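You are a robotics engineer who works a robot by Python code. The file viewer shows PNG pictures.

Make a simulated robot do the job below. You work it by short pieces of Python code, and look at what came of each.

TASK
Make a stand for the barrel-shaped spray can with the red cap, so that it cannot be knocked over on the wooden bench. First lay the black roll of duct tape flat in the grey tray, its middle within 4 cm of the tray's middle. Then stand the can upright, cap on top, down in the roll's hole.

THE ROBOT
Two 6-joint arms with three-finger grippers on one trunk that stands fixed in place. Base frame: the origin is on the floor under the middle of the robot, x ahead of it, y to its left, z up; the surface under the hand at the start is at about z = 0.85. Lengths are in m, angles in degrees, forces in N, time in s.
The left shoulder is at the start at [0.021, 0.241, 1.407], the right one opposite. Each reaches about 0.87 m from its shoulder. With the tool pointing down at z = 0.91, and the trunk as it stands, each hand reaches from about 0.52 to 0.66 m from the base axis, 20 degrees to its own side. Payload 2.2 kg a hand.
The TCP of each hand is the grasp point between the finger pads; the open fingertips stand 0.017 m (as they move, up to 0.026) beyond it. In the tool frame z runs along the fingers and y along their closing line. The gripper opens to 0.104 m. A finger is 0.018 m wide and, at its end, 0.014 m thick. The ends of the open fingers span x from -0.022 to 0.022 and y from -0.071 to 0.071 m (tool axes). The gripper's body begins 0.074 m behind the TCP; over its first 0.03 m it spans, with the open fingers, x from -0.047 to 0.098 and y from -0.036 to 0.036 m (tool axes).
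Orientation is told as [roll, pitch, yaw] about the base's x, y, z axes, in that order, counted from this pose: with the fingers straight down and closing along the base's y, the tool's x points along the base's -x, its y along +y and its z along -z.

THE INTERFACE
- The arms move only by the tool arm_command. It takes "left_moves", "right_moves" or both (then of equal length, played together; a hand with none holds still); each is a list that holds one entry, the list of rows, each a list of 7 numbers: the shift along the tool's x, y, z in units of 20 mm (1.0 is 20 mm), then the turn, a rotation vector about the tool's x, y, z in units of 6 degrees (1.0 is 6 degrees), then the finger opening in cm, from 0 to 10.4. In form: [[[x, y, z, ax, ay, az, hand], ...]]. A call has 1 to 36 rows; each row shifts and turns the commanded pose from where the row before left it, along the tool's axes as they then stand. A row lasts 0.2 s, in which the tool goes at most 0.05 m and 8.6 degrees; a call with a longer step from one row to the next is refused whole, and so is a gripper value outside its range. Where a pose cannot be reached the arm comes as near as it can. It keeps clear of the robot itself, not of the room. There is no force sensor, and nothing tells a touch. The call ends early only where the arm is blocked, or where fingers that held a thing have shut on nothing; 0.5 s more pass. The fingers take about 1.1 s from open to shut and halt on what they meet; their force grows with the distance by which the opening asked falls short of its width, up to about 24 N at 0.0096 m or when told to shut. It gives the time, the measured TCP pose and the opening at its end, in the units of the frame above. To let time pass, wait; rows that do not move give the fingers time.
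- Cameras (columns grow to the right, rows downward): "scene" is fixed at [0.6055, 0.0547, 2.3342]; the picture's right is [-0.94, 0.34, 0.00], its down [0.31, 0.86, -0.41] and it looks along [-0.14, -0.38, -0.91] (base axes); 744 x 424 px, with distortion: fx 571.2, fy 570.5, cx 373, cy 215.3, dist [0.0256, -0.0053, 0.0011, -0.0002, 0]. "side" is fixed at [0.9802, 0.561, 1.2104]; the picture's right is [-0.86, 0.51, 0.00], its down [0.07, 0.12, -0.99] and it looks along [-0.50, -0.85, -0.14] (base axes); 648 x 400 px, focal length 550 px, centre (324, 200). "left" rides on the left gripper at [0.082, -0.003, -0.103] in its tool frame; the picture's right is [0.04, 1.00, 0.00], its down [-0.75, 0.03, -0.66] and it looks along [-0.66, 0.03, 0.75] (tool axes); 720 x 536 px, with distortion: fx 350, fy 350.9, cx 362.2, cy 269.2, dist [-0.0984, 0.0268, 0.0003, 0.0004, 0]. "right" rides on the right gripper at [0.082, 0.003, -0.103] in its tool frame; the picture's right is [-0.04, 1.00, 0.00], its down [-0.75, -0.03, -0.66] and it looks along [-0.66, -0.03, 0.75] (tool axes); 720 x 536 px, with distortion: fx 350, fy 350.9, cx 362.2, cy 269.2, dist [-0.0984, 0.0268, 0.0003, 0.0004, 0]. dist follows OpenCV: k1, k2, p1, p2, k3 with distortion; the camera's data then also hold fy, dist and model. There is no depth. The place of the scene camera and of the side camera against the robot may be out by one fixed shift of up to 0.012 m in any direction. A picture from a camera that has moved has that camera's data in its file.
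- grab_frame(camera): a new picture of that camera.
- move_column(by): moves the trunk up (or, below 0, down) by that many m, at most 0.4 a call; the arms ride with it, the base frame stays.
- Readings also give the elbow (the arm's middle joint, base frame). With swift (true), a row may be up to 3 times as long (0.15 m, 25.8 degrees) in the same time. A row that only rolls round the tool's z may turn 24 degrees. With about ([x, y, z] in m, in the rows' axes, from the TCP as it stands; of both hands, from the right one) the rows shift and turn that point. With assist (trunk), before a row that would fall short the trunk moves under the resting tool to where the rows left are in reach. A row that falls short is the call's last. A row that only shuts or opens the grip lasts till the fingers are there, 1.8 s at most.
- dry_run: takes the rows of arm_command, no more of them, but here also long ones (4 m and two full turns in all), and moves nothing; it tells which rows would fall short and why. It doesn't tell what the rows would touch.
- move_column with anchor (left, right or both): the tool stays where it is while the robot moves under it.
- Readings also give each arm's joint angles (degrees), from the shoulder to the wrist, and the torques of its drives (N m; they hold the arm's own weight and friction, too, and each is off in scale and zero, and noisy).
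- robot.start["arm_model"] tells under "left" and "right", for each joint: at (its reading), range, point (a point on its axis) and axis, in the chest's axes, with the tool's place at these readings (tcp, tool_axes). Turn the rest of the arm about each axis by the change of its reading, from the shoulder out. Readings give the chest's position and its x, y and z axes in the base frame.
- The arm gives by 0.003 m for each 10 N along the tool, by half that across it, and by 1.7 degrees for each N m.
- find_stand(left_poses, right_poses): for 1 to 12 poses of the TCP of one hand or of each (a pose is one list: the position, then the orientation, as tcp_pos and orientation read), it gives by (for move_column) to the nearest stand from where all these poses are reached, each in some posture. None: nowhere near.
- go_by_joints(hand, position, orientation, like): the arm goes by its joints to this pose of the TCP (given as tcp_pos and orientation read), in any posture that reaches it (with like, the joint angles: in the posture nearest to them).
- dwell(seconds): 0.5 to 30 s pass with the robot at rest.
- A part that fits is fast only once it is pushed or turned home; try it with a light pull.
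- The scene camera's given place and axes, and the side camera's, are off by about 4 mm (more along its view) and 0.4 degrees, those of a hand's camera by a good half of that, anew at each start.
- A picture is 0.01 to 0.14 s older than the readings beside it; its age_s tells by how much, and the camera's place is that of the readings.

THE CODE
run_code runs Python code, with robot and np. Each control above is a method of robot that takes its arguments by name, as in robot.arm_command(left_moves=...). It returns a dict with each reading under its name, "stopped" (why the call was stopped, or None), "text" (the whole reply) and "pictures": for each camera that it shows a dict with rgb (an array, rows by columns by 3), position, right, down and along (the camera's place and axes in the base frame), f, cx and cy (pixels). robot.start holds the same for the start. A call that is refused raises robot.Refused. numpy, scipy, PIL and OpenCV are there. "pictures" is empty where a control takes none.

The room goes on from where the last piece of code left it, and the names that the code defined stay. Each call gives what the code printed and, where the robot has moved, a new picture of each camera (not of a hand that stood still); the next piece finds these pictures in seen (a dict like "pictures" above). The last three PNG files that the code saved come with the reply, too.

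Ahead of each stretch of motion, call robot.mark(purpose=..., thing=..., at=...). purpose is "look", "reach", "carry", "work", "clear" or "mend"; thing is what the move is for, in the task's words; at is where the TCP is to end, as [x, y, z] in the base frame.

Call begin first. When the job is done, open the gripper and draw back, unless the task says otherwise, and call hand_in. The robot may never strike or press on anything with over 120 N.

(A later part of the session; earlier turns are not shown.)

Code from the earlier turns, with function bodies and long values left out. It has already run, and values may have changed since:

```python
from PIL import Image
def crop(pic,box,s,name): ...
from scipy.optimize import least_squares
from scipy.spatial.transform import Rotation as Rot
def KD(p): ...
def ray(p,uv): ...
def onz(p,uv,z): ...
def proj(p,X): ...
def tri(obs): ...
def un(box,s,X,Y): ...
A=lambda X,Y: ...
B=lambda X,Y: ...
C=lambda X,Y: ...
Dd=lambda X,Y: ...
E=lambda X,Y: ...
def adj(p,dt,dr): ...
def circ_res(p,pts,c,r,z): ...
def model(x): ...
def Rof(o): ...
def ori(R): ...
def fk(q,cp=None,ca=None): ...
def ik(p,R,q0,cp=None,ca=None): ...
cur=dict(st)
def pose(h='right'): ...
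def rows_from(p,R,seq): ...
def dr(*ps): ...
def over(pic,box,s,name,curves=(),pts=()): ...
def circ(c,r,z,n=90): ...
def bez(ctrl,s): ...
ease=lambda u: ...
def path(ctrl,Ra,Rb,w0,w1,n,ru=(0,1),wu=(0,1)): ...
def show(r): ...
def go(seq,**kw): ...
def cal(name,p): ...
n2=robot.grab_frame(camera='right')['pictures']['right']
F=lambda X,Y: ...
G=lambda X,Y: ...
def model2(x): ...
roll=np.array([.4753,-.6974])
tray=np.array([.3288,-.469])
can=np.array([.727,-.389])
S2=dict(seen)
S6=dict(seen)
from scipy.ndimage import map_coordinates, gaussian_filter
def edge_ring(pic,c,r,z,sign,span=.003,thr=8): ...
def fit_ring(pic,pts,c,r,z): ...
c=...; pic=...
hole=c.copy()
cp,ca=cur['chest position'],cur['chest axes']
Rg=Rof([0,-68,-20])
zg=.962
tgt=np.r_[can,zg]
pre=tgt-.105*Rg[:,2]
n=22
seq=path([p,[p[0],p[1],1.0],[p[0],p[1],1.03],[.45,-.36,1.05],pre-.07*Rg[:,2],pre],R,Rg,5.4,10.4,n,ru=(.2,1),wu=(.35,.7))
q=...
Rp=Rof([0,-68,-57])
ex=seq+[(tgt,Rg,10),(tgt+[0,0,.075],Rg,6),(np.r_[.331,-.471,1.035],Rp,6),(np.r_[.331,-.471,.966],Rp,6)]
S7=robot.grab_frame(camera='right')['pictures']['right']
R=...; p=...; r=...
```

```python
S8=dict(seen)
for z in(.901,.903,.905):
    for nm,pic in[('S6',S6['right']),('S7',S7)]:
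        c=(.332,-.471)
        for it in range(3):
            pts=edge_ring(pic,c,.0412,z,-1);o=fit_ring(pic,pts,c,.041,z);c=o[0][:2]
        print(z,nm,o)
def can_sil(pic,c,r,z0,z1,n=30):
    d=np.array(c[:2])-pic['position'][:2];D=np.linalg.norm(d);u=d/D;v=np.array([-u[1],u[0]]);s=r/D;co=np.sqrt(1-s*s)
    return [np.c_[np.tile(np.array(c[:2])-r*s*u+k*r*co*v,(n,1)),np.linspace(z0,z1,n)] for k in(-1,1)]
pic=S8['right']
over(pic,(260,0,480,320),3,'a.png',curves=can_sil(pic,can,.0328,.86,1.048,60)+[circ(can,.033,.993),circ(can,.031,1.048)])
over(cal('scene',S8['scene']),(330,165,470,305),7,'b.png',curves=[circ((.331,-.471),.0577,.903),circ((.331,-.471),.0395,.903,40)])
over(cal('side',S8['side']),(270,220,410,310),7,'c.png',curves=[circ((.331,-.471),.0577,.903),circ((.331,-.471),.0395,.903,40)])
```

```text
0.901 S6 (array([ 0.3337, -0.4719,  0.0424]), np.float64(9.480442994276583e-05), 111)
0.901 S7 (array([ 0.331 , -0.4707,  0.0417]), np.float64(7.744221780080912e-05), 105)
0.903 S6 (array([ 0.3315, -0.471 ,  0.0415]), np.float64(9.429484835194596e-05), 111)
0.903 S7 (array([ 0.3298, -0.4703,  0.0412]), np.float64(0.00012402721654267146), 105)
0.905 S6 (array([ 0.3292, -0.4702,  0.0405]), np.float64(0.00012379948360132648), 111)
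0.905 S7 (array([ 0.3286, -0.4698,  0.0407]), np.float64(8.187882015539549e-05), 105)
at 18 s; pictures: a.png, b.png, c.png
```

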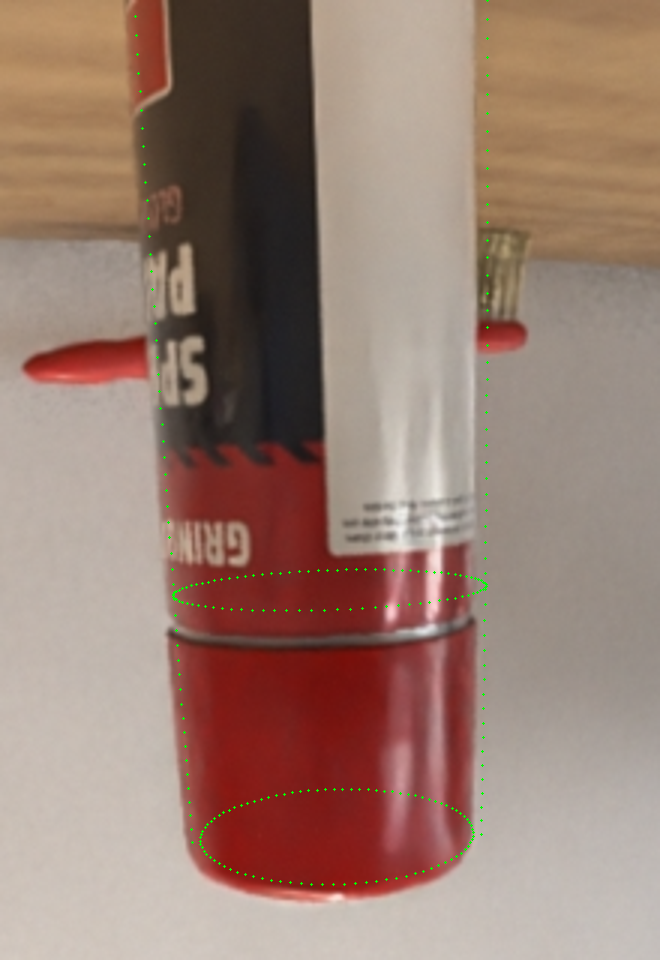

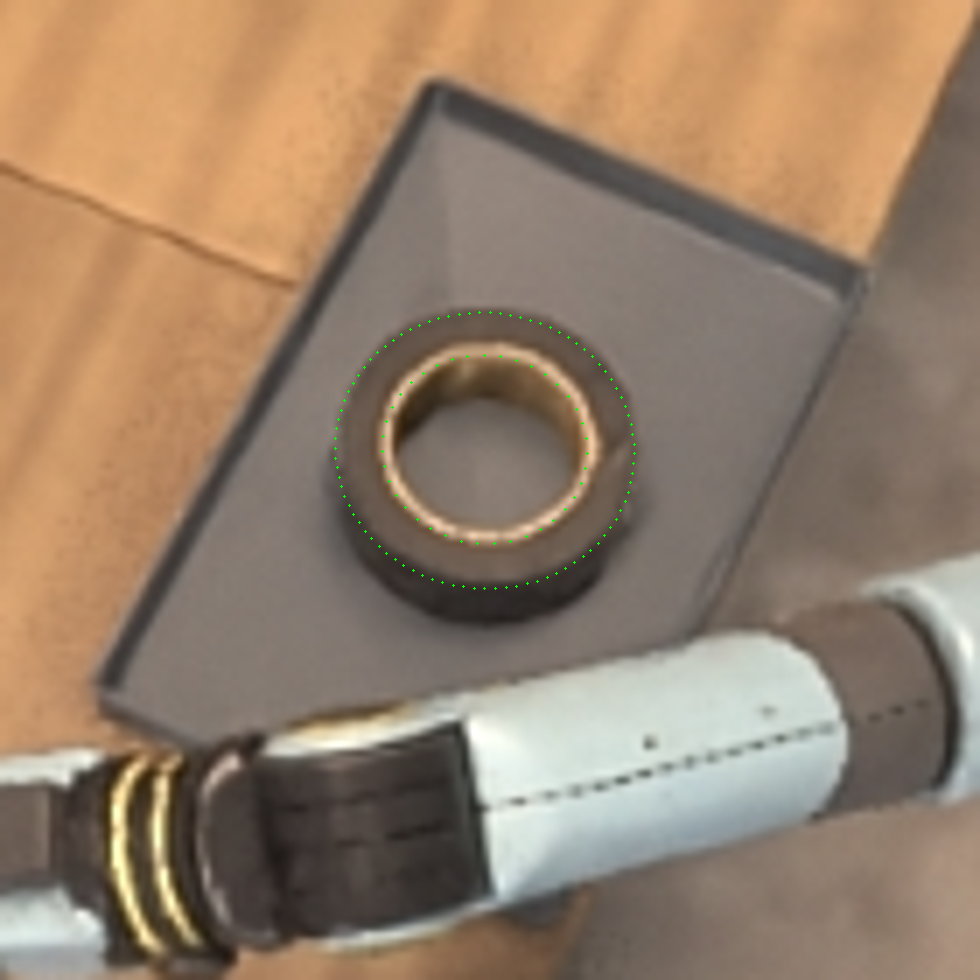

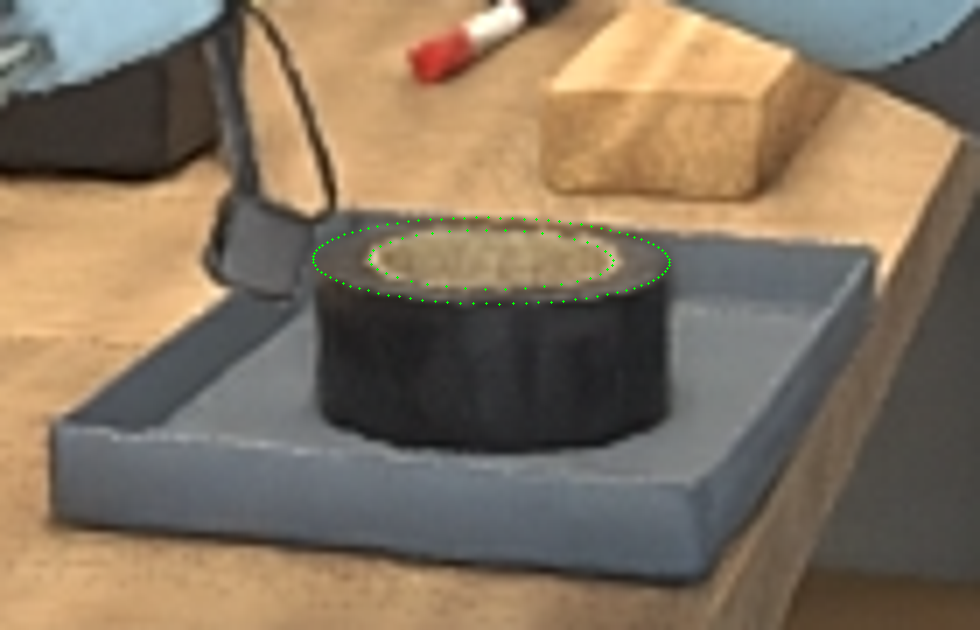

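```python
hole=np.array([.3292,-.4702]);can=np.array([.7264,-.3907]);zg=.968
tgt=np.r_[can,zg]+.001*Rg[:,2]
robot.mark(purpose='reach',thing='spray can with the red cap',at=[float(a) for a in tgt])
p,R=pose()
r=go(path([p,tgt],R,Rg,10.4,10.4,7))
pic=robot.grab_frame(camera='right')['pictures']['right']
over(pic,(140,0,620,480),2,'a.png',curves=can_sil(pic,can,.0328,.9,1.052,60)+[circ(can,.033,1.0),circ(can,.031,1.052)])
```

```text
stopped None
t 19.8
right_tcp_pos [0.7288, -0.3937, 0.9688]
right_orientation [0.5, -67.9, -20.7]
right_width 0.1036
right_joint angles [32.2, 9.8, 0.0, 67.0, -18.9, -34.3, 29.6]
right_joint torques [16.54, 3.77, 2.07, 9.94, -0.38, 1.3, -0.05]
chest position [0.0055, 0.0002, 1.308]
left_tcp_pos [0.6153, 0.2401, 0.9976]
at 20 s; pictures: scene, right, side, a.png
```

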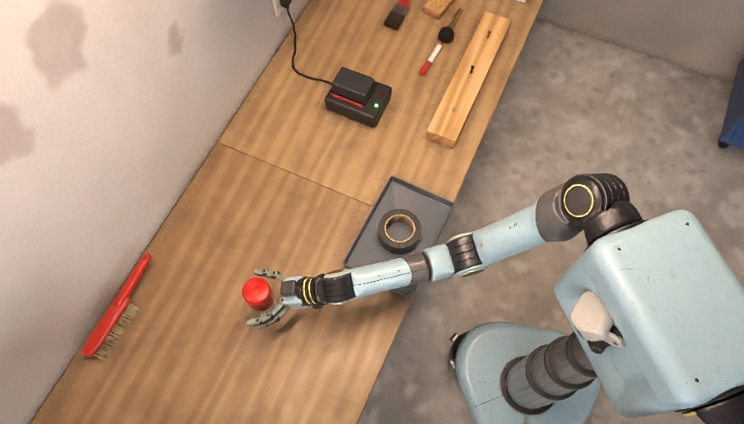

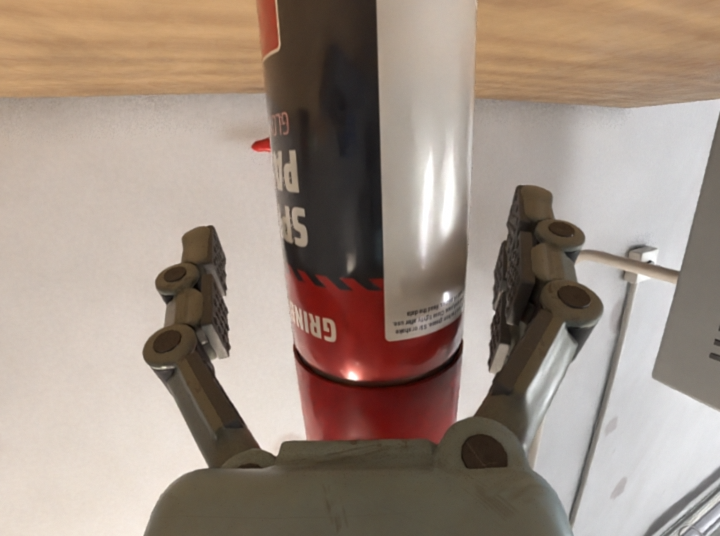

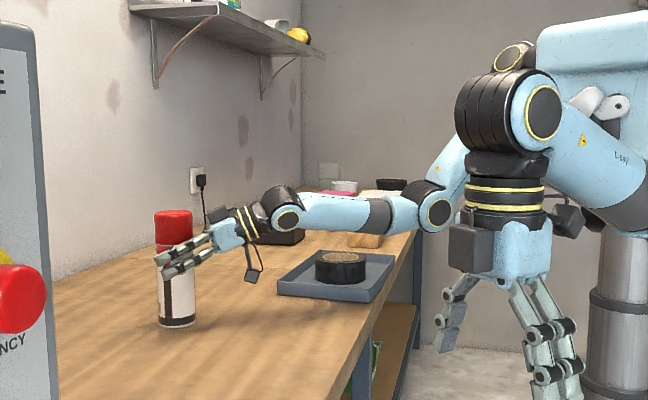

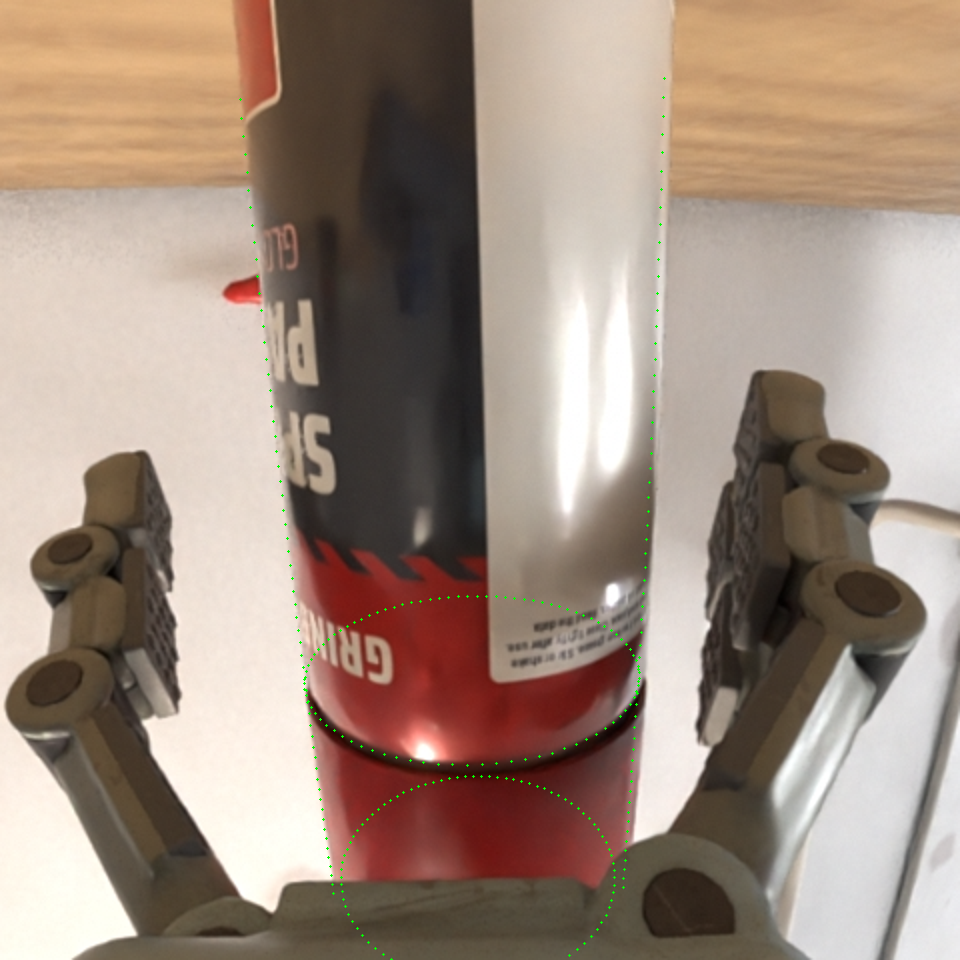

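```python
S9=dict(seen)
r=robot.arm_command(right_moves=[[[0,.1,-.02,0,0,0,9.0],[0,.1,-.02,0,0,0,7.8],[0,0,0,0,0,0,0]]]);cur.update(r);show(r)
pic=robot.grab_frame(camera='right')['pictures']['right']
over(pic,(140,0,620,480),2,'a.png',curves=can_sil(pic,can,.0328,.9,1.052,60)+[circ(can,.033,1.0),circ(can,.031,1.052)])
```

```text
stopped None
t 21.2
right_tcp_pos [0.7285, -0.3891, 0.9704]
right_orientation [0.4, -68.0, -20.5]
right_width 0.0676
right_joint angles [32.4, 9.4, 0.0, 66.8, -19.6, -34.3, 29.8]
right_joint torques [15.55, 5.51, 2.1, 9.19, -0.57, 1.18, -0.14]
chest position [0.0055, 0.0003, 1.3079]
left_tcp_pos [0.6152, 0.2404, 0.9976]
at 21 s; pictures: scene, right, side, a.png
```

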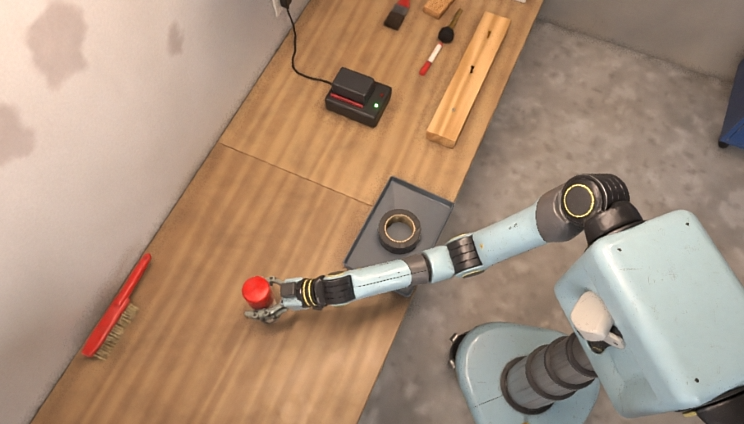

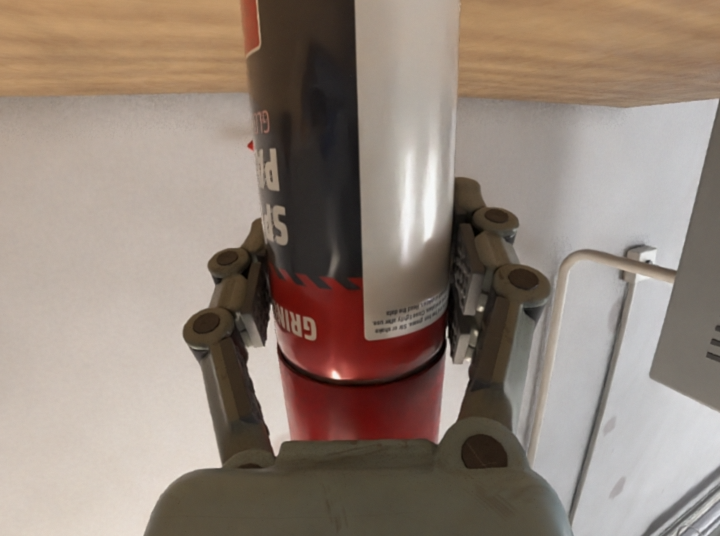

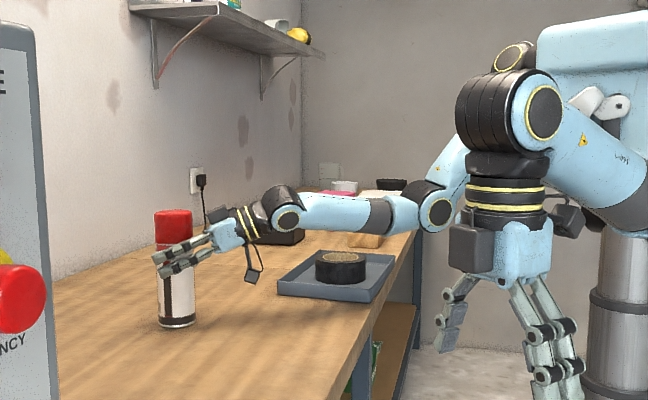

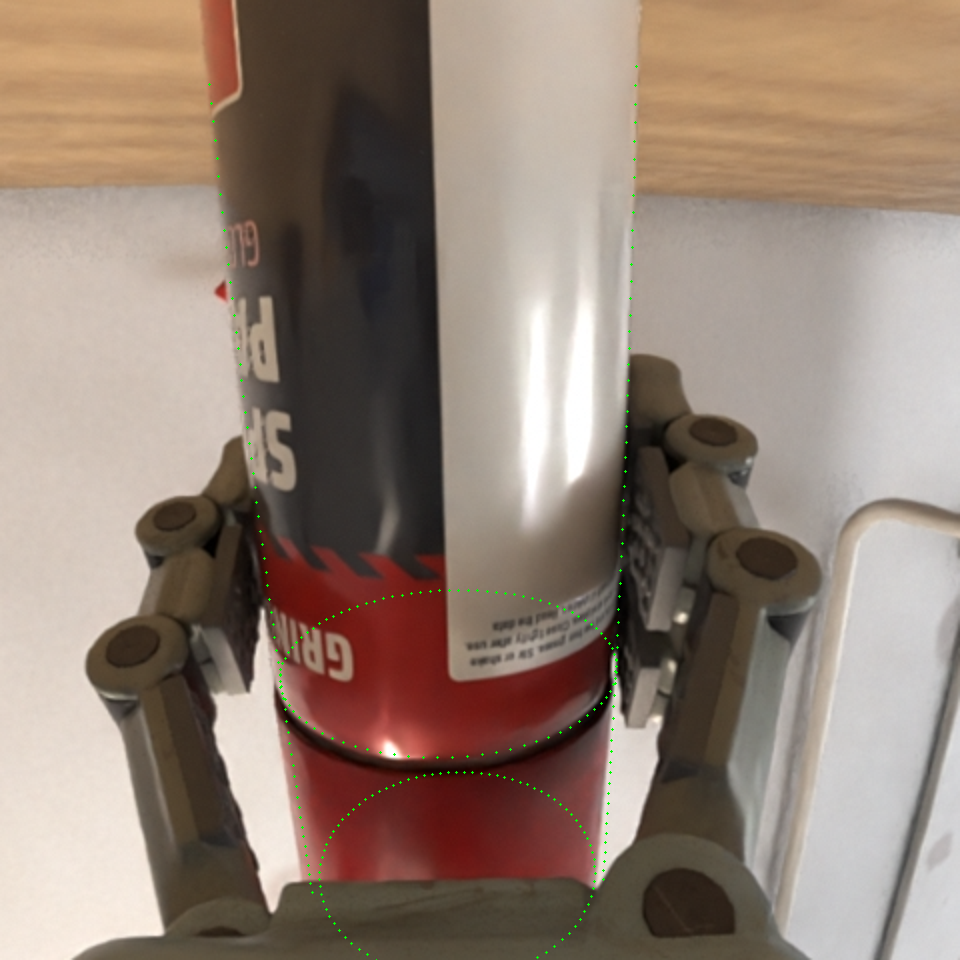

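```python
S10=dict(seen);grasp=pose()
def sil_edges(pic,c,r,zs,span=10):
    im=gaussian_filter(pic['rgb'].astype(float),(1.5,.7,0));out=[]
    for L in can_sil(pic,c,r,zs[0],zs[1],50):
        for u in proj(pic,L):
            if not 3<u[1]<430: continue
            xs=np.arange(u[0]-span,u[0]+span,.25)
            v=np.stack([map_coordinates(im[...,k],[np.full_like(xs,u[1]),xs],order=3) for k in range(3)],1)
            gd=np.linalg.norm(np.gradient(v,axis=0),axis=1);i=np.argmax(gd)
            if 1<i<len(xs)-2 and gd[i]>2: out.append((xs[i],u[1]))
    return out
def fit_can(pic,pts,c,z,r):
    rays=[ray(pic,u) for u in pts];o=rays[0][0];Dv=np.array([d for _,d in rays])
    def F(x):
        a=np.array([x[2],x[3],1.]);n=np.cross(Dv,a);n/=np.linalg.norm(n,axis=1)[:,None]
        return np.abs(n@(np.array([x[0],x[1],z])-o))-r
    s=least_squares(F,[c[0],c[1],0,0],loss='cauchy',f_scale=.0002,x_scale=[.001,.001,.01,.01])
    return s.x,round(np.median(np.abs(s.fun)),5),len(pts)
E8=sil_edges(S8['right'],can,.0328,(.88,.995));E9=sil_edges(S9['right'],can,.0328,(.88,.995));E10=sil_edges(S10['right'],can,.0328,(.88,.998))
for rr in(.0325,.033):
    print(rr,fit_can(S8['right'],E8,can,.95,rr));print(rr,fit_can(S9['right'],E9,can,.95,rr));print(rr,fit_can(S10['right'],E10,can,.95,rr))
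for S in(S9,S10):
    Ec=sil_edges(S['right'],can,.033,(1.006,1.04));X=np.array(Ec);print('cap',fit_can(S['right'],Ec,can,1.02,.0332))
```

```text
0.0325 (array([ 0.727 , -0.3911,  0.0047,  0.0016]), np.float64(0.00015), 89)
0.0325 (array([ 0.7246, -0.3893, -0.0002, -0.0006]), np.float64(0.00017), 88)
0.0325 (array([ 0.7242, -0.3904, -0.0165, -0.0062]), np.float64(0.00018), 86)
0.033 (array([ 0.7303, -0.3923,  0.0047,  0.0016]), np.float64(0.00016), 89)
0.033 (array([ 0.7263, -0.3899, -0.0002, -0.0005]), np.float64(0.00017), 88)
0.033 (array([ 0.7259, -0.3911, -0.0164, -0.0062]), np.float64(0.00019), 86)
cap (array([ 0.7257, -0.3896,  0.0294, -0.0103]), np.float64(5e-05), 100)
cap (array([ 0.7256, -0.3918,  0.0387, -0.0307]), np.float64(4e-05), 100)
at 21 s; pictures: none, as the robot has not moved
```

```python
p,R=pose()
axis_t=R.T@np.array([-.008,-.007,1.]);axis_t/=np.linalg.norm(axis_t)
bot_t=R.T@(np.array([.7252+.0008,-.3908+.0007,.852])-p)
Rp=Rot.from_euler('z',-37,degrees=True).as_matrix()@R
a_=Rp@axis_t;Rp=Rot.from_rotvec(np.cross(a_,[0,0,1])).as_matrix()@Rp
hov=np.r_[hole,.920]-Rp@bot_t;print(hov,ori(Rp))
a=[p[0],p[1],1.055];b=[hov[0]+.02,hov[1],1.05]
seq=path([p,a,[p[0]-.08,p[1]-.02,1.055],b,hov],R,Rp,0,0,20,ru=(.1,.85))
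q=cur['right_joint angles']
for s_ in seq:
    q,er=ik(s_[0],s_[1],q,cp,ca);print(s_[0]+s_[1]@bot_t,q.round(0),round(er,3))
robot.mark(purpose='carry',thing='spray can with the red cap',at=[float(hov[0]),float(hov[1]),.974])
r=go(seq)
```

```text
[ 0.3331 -0.4708  1.0384] [ -1.0134 -67.705  -56.1909]
[ 0.726  -0.3901  0.8541] [ 33.   9.   0.  67. -19. -34.  30.] 0.0
[ 0.7257 -0.3902  0.86  ] [ 33.   9.   0.  68. -19. -35.  29.] 0.0
[ 0.7245 -0.3905  0.869 ] [ 33.  10.   0.  70. -19. -37.  29.] 0.0
[ 0.7211 -0.3912  0.88  ] [ 32.   9.   0.  72. -19. -40.  29.] 0.0
[ 0.7141 -0.3928  0.8916] [ 32.   9.   0.  75. -21. -43.  31.] 0.0
[ 0.7017 -0.3955  0.9028] [ 31.   9.   0.  79. -23. -47.  32.] 0.0
[ 0.6822 -0.3998  0.9126] [ 29.   9.   0.  84. -26. -52.  34.] 0.0
[ 0.6547 -0.4058  0.9203] [ 26.   9.   0.  90. -28. -57.  36.] 0.0
[ 0.619  -0.4134  0.9258] [ 22.  10.   0.  98. -30. -62.  38.] 0.0
[ 0.5765 -0.4224  0.929 ] [ 17.  11.   0. 106. -32. -68.  40.] 0.0
[ 0.5298 -0.4321  0.9305] [ 11.  13.   0. 114. -33. -73.  43.] 0.0
[ 0.4823 -0.4418  0.9304] [  5.  15.   0. 121. -34. -78.  46.] 0.0
[ 0.4379 -0.4506  0.9294] [ -1.  19.   0. 127. -35. -82.  50.] 0.0
[ 0.3999 -0.4581  0.9278] [ -7.  23.   0. 132. -35. -86.  55.] 0.0
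[ 0.3705 -0.4636  0.9259] [-12.  26.   0. 135. -35. -89.  59.] 0.0
[ 0.3503 -0.4672  0.9241] [-16.  29.   0. 138. -35. -91.  63.] 0.0
[ 0.3382 -0.4692  0.9224] [-18.  31.   0. 139. -35. -92.  65.] 0.0
[ 0.3321 -0.47    0.9211] [-20.  32.   0. 140. -34. -92.  67.] 0.0
[ 0.3298 -0.4702  0.9203] [-20.  32.   0. 140. -34. -92.  67.] 0.0
[ 0.3292 -0.4702  0.92  ] [-20.  33.   0. 140. -34. -92.  67.] 0.0
stopped None
t 25.5
right_tcp_pos [0.3333, -0.4685, 1.0346]
right_orientation [-0.6, -67.8, -56.8]
right_width 0.0676
right_joint angles [-20.6, 31.1, 0.0, 139.8, -35.5, -91.5, 66.9]
right_joint torques [3.14, 7.9, 2.72, 9.01, -1.97, 1.0, -0.12]
chest position [0.0055, -0.0013, 1.3067]
left_tcp_pos [0.6153, 0.2399, 0.9977]
at 26 s; pictures: scene, right, side
```

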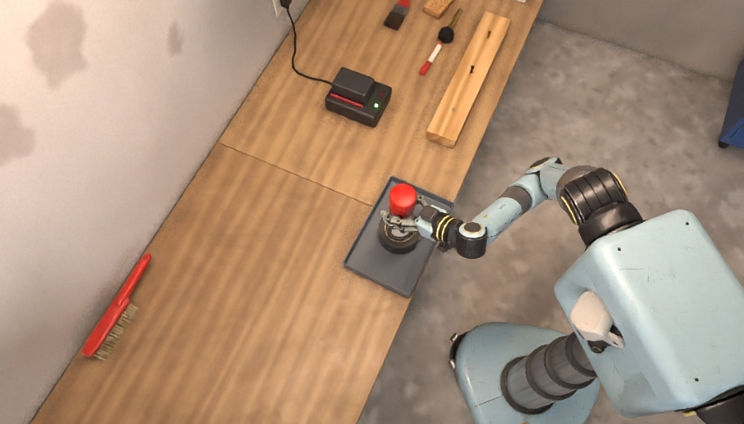

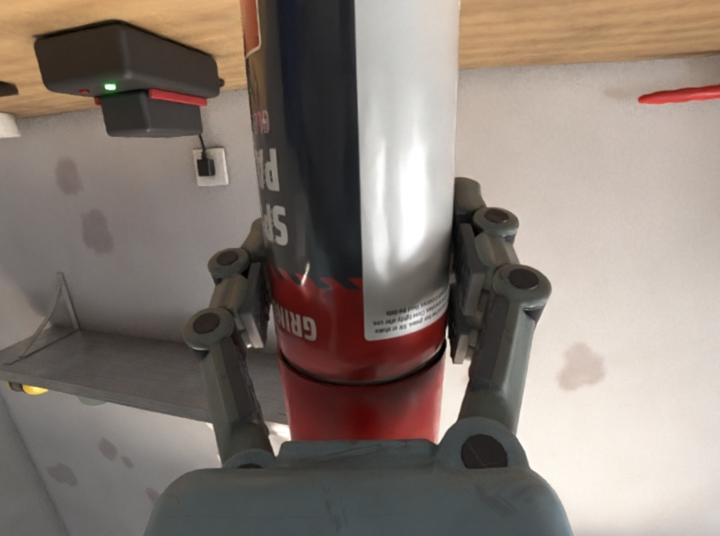

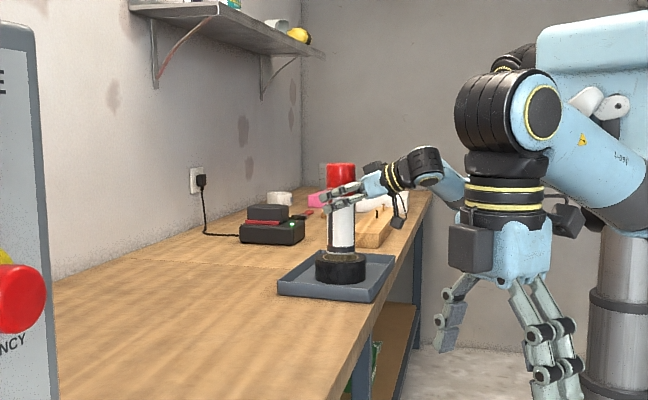

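```python
S11=dict(seen)
def avg(cam,n=6):
    fr=[robot.grab_frame(camera=cam)['pictures'][cam] for _ in range(n)]
    q=dict(fr[-1]);q['rgb']=np.mean([f_['rgb'] for f_ in fr],0).astype(np.uint8);return q
p,R=pose();b=p+R@bot_t;print('bottom by grasp',b,R@axis_t)
pic=S11['right'];c0=(b+.1*R@axis_t)
Ee=sil_edges(pic,c0,.0328,(.95,1.06))
for rr in(.0325,.033):print(fit_can(pic,Ee,c0,b[2],rr))
sA=cal('scene',avg('scene'));sB=cal('side',avg('side'))
crop(sA,(365,175,440,260),12,'a.png');crop(sB,(300,155,385,295),8,'b.png')
over(sA,(365,175,440,260),12,'c.png',curves=[circ(hole,.0395,.9045,50),circ(b,.0332,b[2],30),circ(b+.197*R@axis_t,.032,b[2]+.197,40)])
```

```text
bottom by grasp [ 0.3298 -0.4679  0.9162] [-0.0032 -0.0001  1.    ]
(array([ 0.3303, -0.4665, -0.0042, -0.0033]), np.float64(0.00011), 88)
(array([ 0.3313, -0.4681, -0.0042, -0.0033]), np.float64(0.00011), 88)
at 26 s; pictures: a.png, b.png, c.png
```

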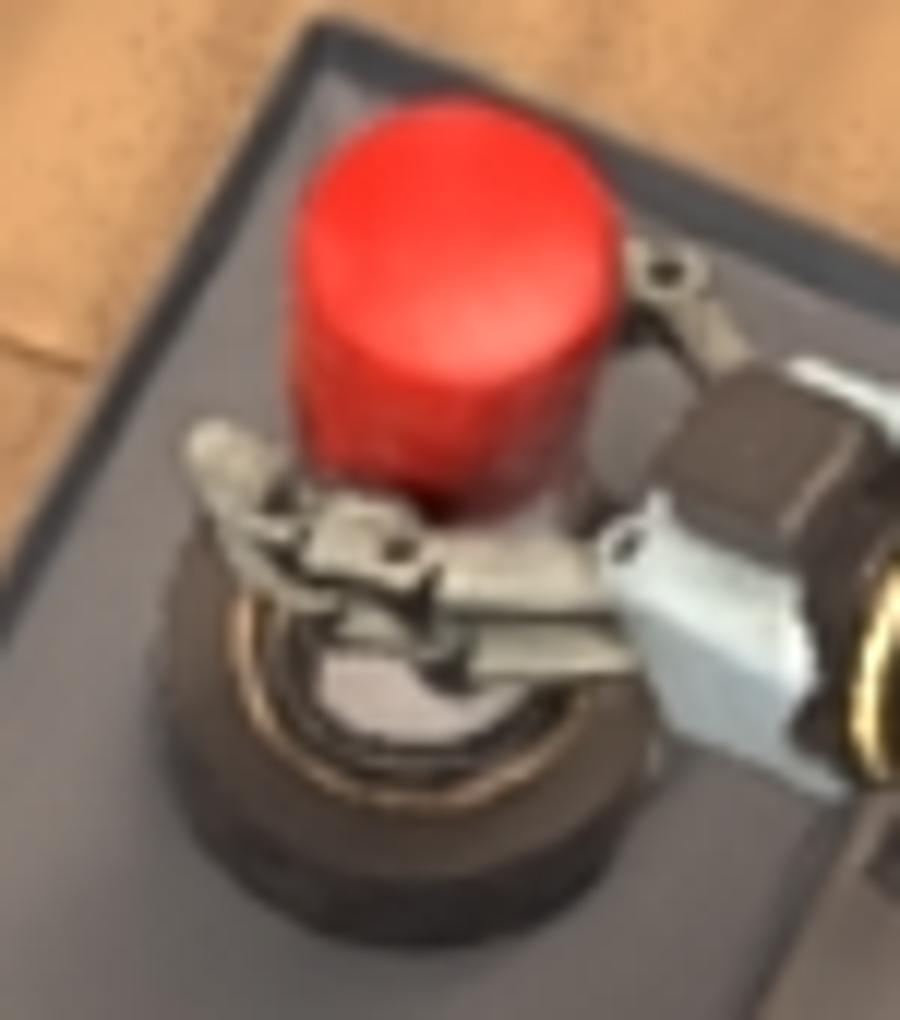

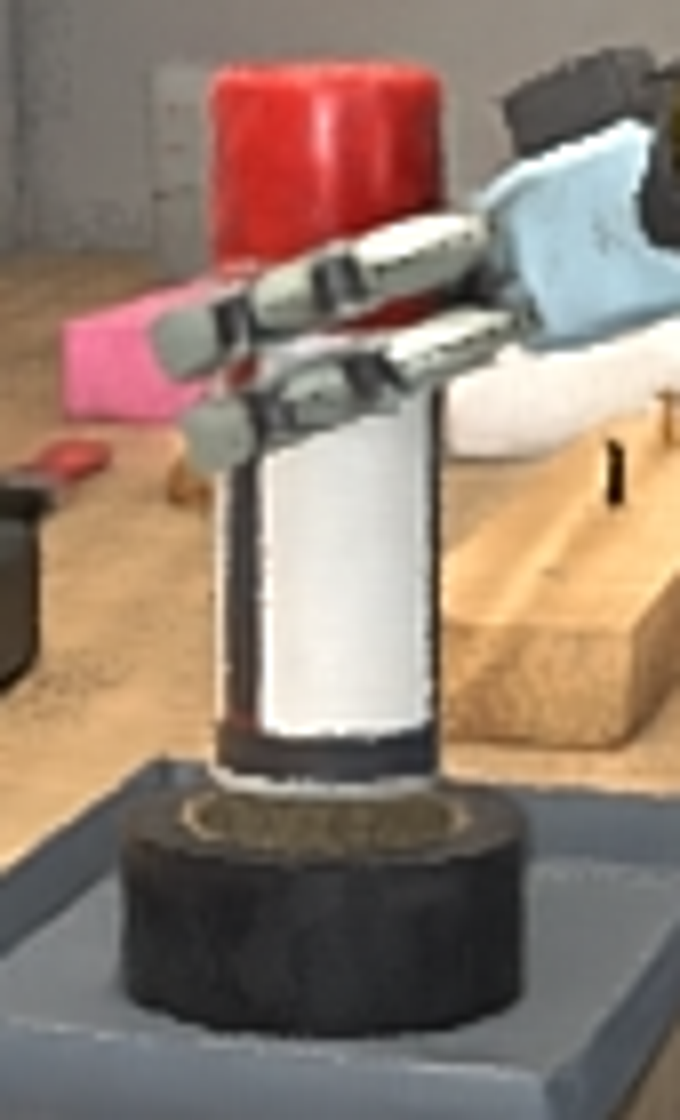

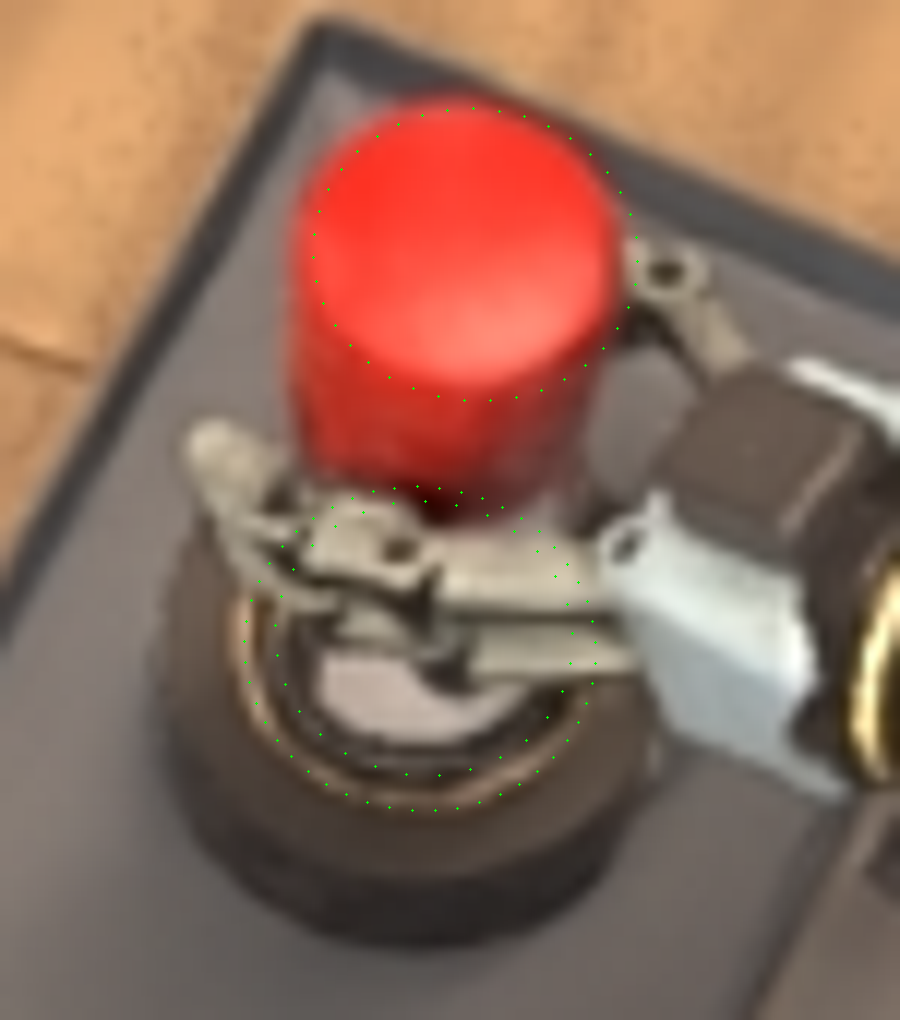

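```python
p,R=pose();d=np.array([-.0012,-.0026,0])
robot.mark(purpose='carry',thing='spray can with the red cap',at=[float(p[0]+d[0]),float(p[1]+d[1]),.974])
r=go(path([p,p+d,p+d+[0,0,-.006],p+d+[0,0,-.020]],R,R,0,0,5))
p,R=pose();print(p+R@bot_t)
sA=cal('scene',avg('scene',3));sB=cal('side',avg('side',3))
crop(sB,(300,155,385,295),8,'b.png')
over(sA,(365,175,440,260),12,'c.png',curves=[circ(hole,.0395,.9045,50)])
```

```text
stopped None
t 27.1
right_tcp_pos [0.3309, -0.4719, 1.0154]
right_orientation [-0.6, -67.7, -56.8]
right_width 0.0676
right_joint angles [-22.4, 29.8, 0.0, 137.5, -37.0, -88.1, 68.9]
right_joint torques [3.5, 8.26, 1.96, 8.78, -2.08, 0.97, -0.16]
chest position [0.0054, -0.0015, 1.3067]
left_tcp_pos [0.6152, 0.2398, 0.9978]
[ 0.3273 -0.4711  0.897 ]
at 27 s; pictures: scene, right, side, b.png, c.png
```

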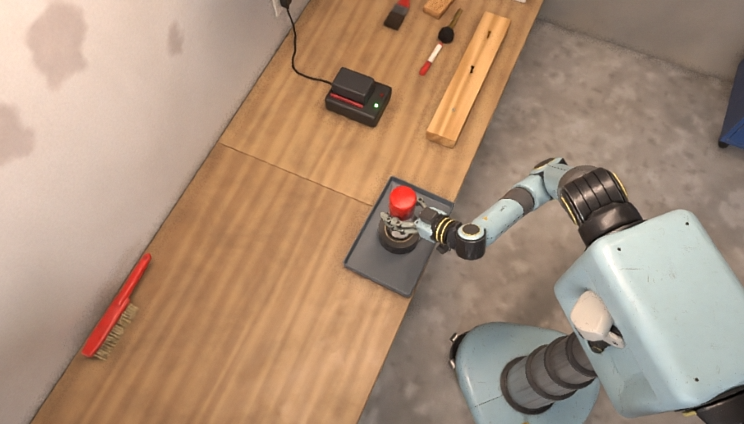

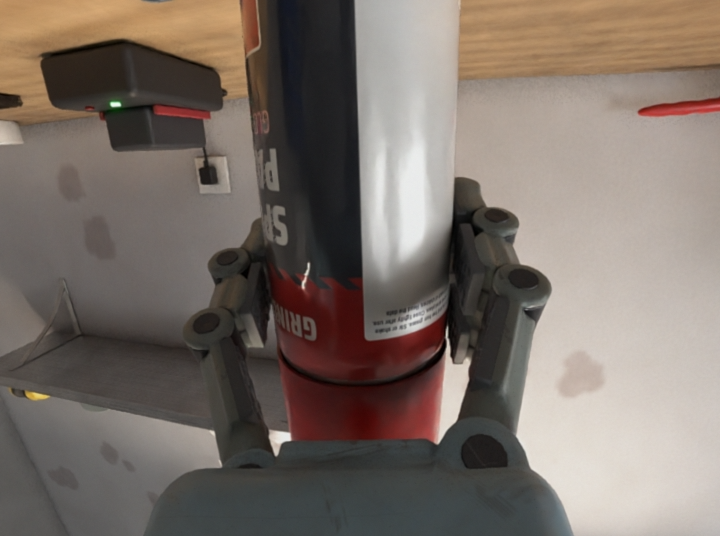

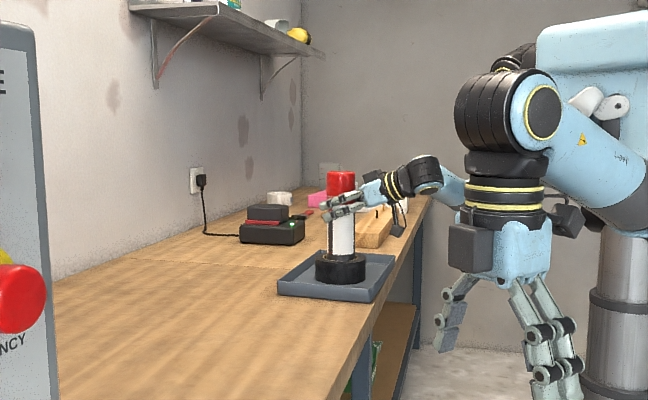

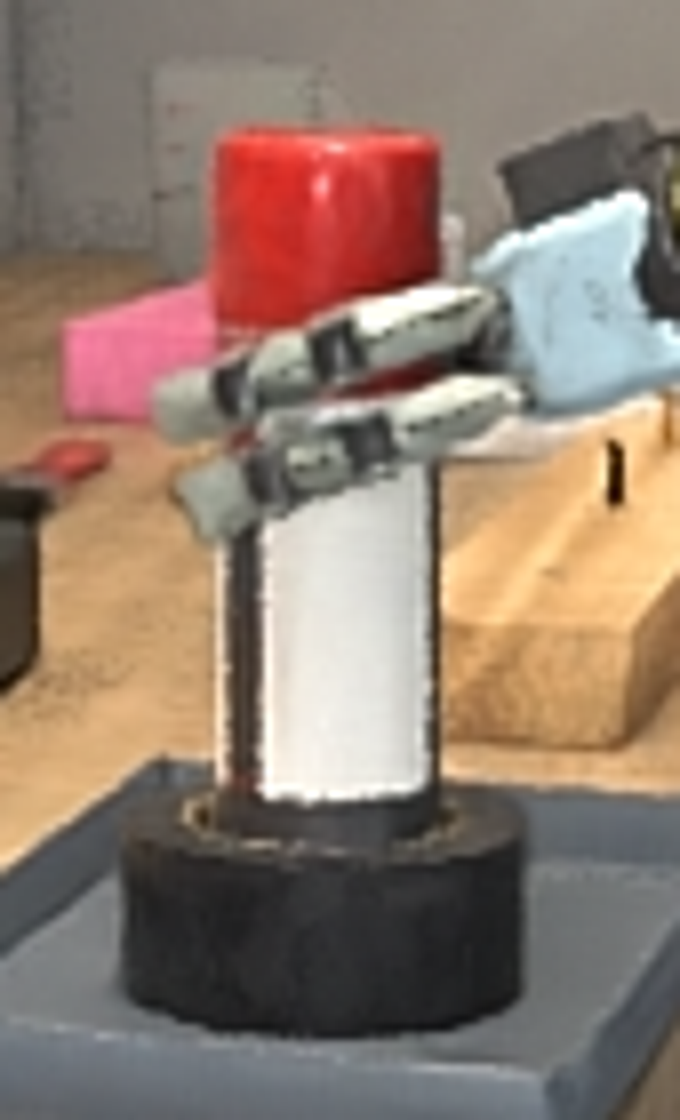

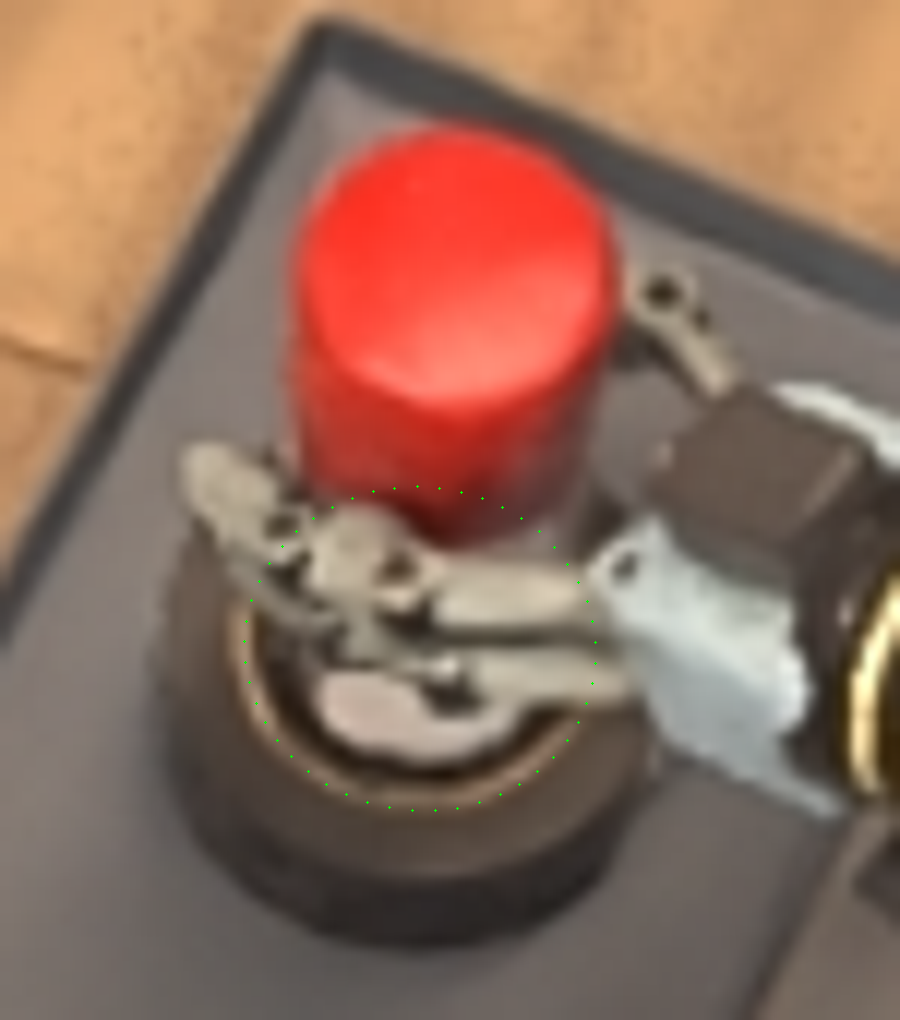

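```python
p,R=pose()
r=go(path([p,p+[.0005,0,-.0425]],R,R,0,0,7))
crop(avg('side',3),(300,155,420,305),7,'b.png')
```

```text
stopped None
t 28.8
right_tcp_pos [0.3329, -0.4719, 0.9734]
right_orientation [-0.5, -67.7, -56.7]
right_width 0.0676
right_joint angles [-24.0, 24.7, 0.0, 131.2, -41.5, -80.2, 71.4]
right_joint torques [2.32, 7.23, 2.1, 10.18, -2.1, 0.92, -0.1]
chest position [0.0054, -0.0014, 1.3067]
left_tcp_pos [0.6152, 0.2399, 0.9978]
at 29 s; pictures: scene, right, side, b.png
```

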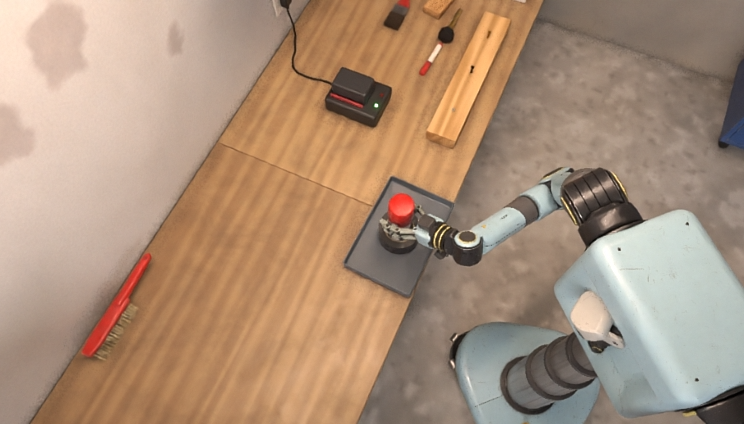

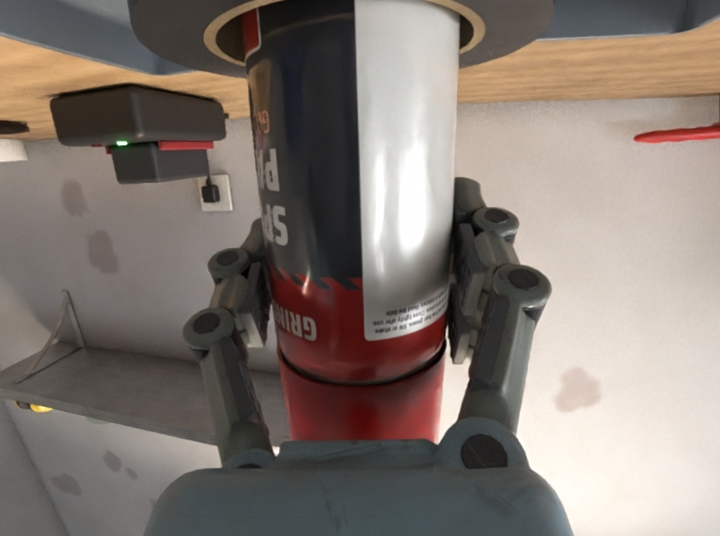

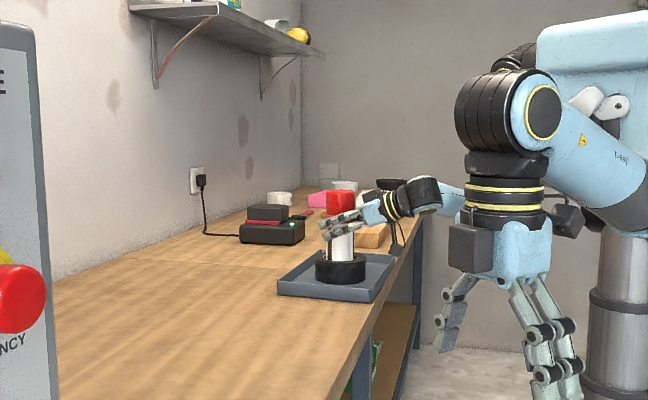

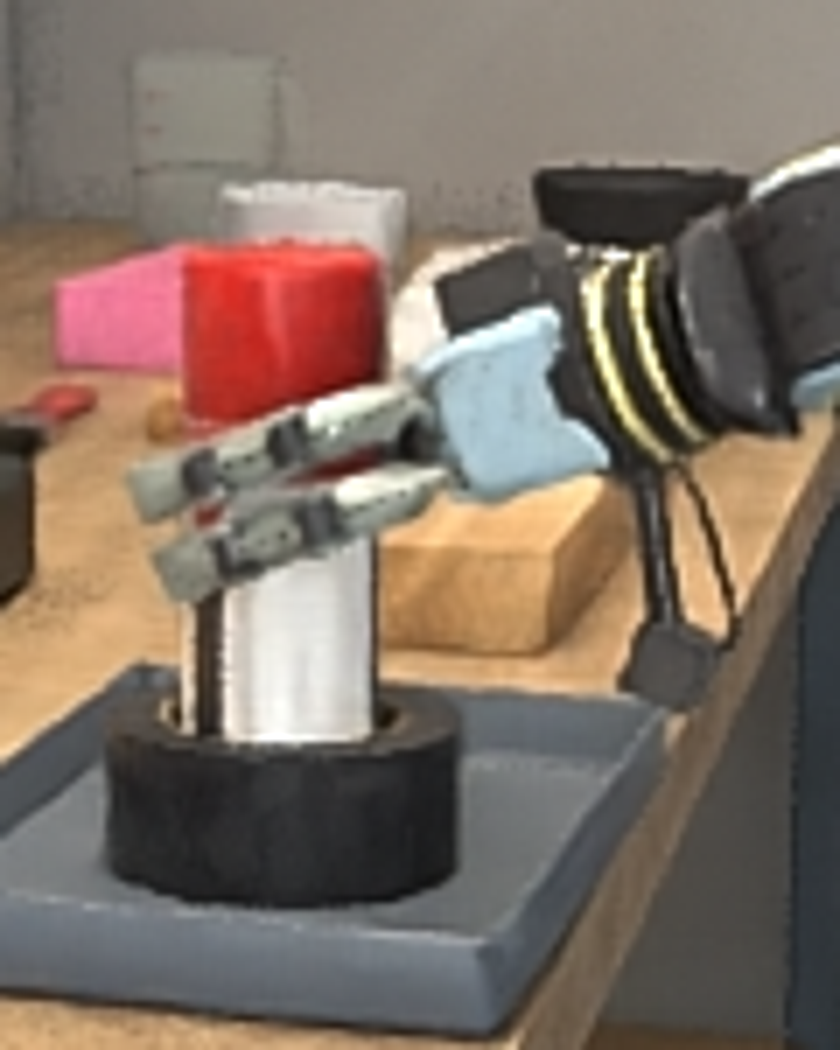

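```python
S12=dict(seen)
p,R=pose()
r=go(path([p,p+[0,0,-.0025]],R,R,0,0,2))
p,R=pose();q=cur['right_joint angles']
h=R[:,2].copy();h[2]=0;h/=np.linalg.norm(h)
for back,up_ in[(.06,0),(.08,0),(.10,0),(.08,.02),(.1,.01),(0.02,.11)]:
    t_=p-h*back+[0,0,up_];q_,er=ik(t_,R,q,cp,ca);print(back,up_,q_.round(0),round(er,3),robot.dry_run(right_moves=[rows_from(p,R,[(t_,R,10.4)])])['text'][:160])
```

```text
stopped None
t 29.3
right_tcp_pos [0.3326, -0.4715, 0.9732]
right_orientation [-0.6, -67.9, -56.6]
right_width 0.0676
right_joint angles [-24.1, 24.5, 0.0, 131.1, -41.9, -79.8, 71.6]
right_joint torques [1.37, 5.89, 1.88, 7.18, -0.97, 0.17, -0.1]
chest position [0.0051, -0.0009, 1.3068]
left_tcp_pos [0.615, 0.2403, 0.9979]
0.06 0 [-29.   6.   0. 136. -54. -71.  63.] 0.0 every row is in reach
0.08 0 [-31.  -1.   0. 137. -58. -67.  61.] 0.0 every row is in reach
0.1 0 [-33.  -8.   0. 138. -62. -61.  59.] 0.0 every row is in reach
0.08 0.02 [-30.  -1.   0. 140. -57. -69.  57.] 0.0 every row is in reach
0.1 0.01 [-33.  -9.   0. 139. -62. -62.  57.] 0.0 every row is in reach
0.02 0.11 [-15.  25.   0. 144. -40. -96.  56.] 0.076 right hand would fall short: row 1 (row 1: joint 3 at its end (1 is at the shoulder); short by 0.025 m and 0.0 degrees; the last pose is in reach with the trunk
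at 29 s; pictures: scene, side
```

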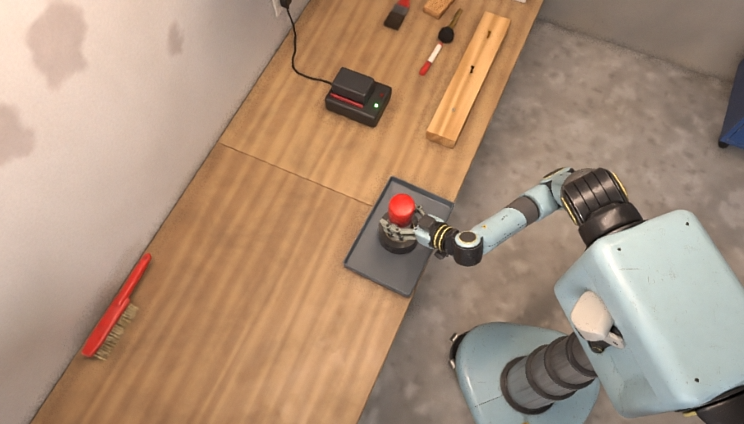

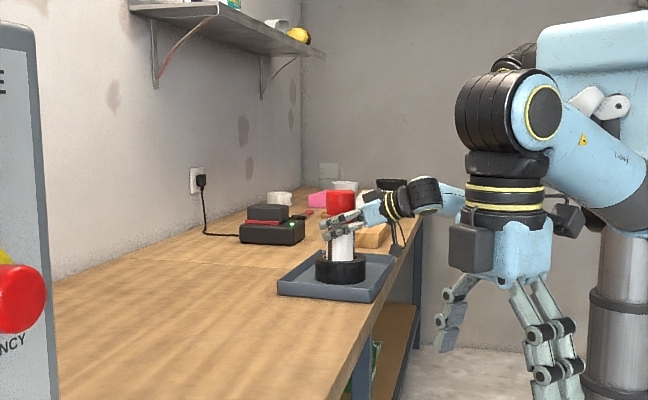

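```python
t_=p-h*.085+[0,0,.02]
robot.mark(purpose='clear',thing='spray can with the red cap',at=[float(t_[0]),float(t_[1]),float(t_[2]+.1)])
r=robot.arm_command(right_moves=[[[0,0,0,0,0,0,10.4]]]);cur.update(r);print(r['right_width'],r['stopped'])
if r['right_width']>.098:
    p,R=pose();r=go(path([p,t_],R,R,10.4,10.4,6))
    S13=robot.grab_frame(camera='right')['pictures']['right'];Image.fromarray(S13['rgb']).save('a.png')
    if r and not r['stopped']:
        r=robot.move_column(by=.10);cur.update(r);show(r)
sA=cal('scene',avg('scene',3));sB=cal('side',avg('side',3))
over(sB,(265,165,415,310),7,'b.png',curves=can_sil(sB,hole,.033,.905,1.054))
over(sA,(330,165,470,305),7,'c.png',curves=[circ(tray,.0577,.9045)])
```

```text
0.1043 None
stopped None
t 31.8
right_tcp_pos [0.2877, -0.403, 0.9931]
right_orientation [-0.9, -67.8, -56.3]
right_width 0.1043
right_joint angles [-30.4, -2.5, 0.0, 140.7, -57.4, -68.0, 56.5]
right_joint torques [-1.53, -0.01, 2.29, 9.16, -1.21, 1.02, -0.01]
chest position [0.0052, -0.0012, 1.3067]
left_tcp_pos [0.6151, 0.24, 0.9979]
stopped None
t 33.5
right_tcp_pos [0.2861, -0.4007, 1.0927]
right_orientation [-1.0, -67.8, -56.3]
right_width 0.1043
right_joint angles [-30.5, -2.8, 0.0, 140.2, -57.5, -67.9, 56.1]
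right_joint torques [-0.18, 0.74, 2.08, 9.53, -1.04, 0.79, -0.07]
chest position [0.0016, 0.0002, 1.4072]
left_tcp_pos [0.6153, 0.2416, 1.0981]
at 34 s; pictures: scene, right, left, side, a.png, b.png, c.png
```

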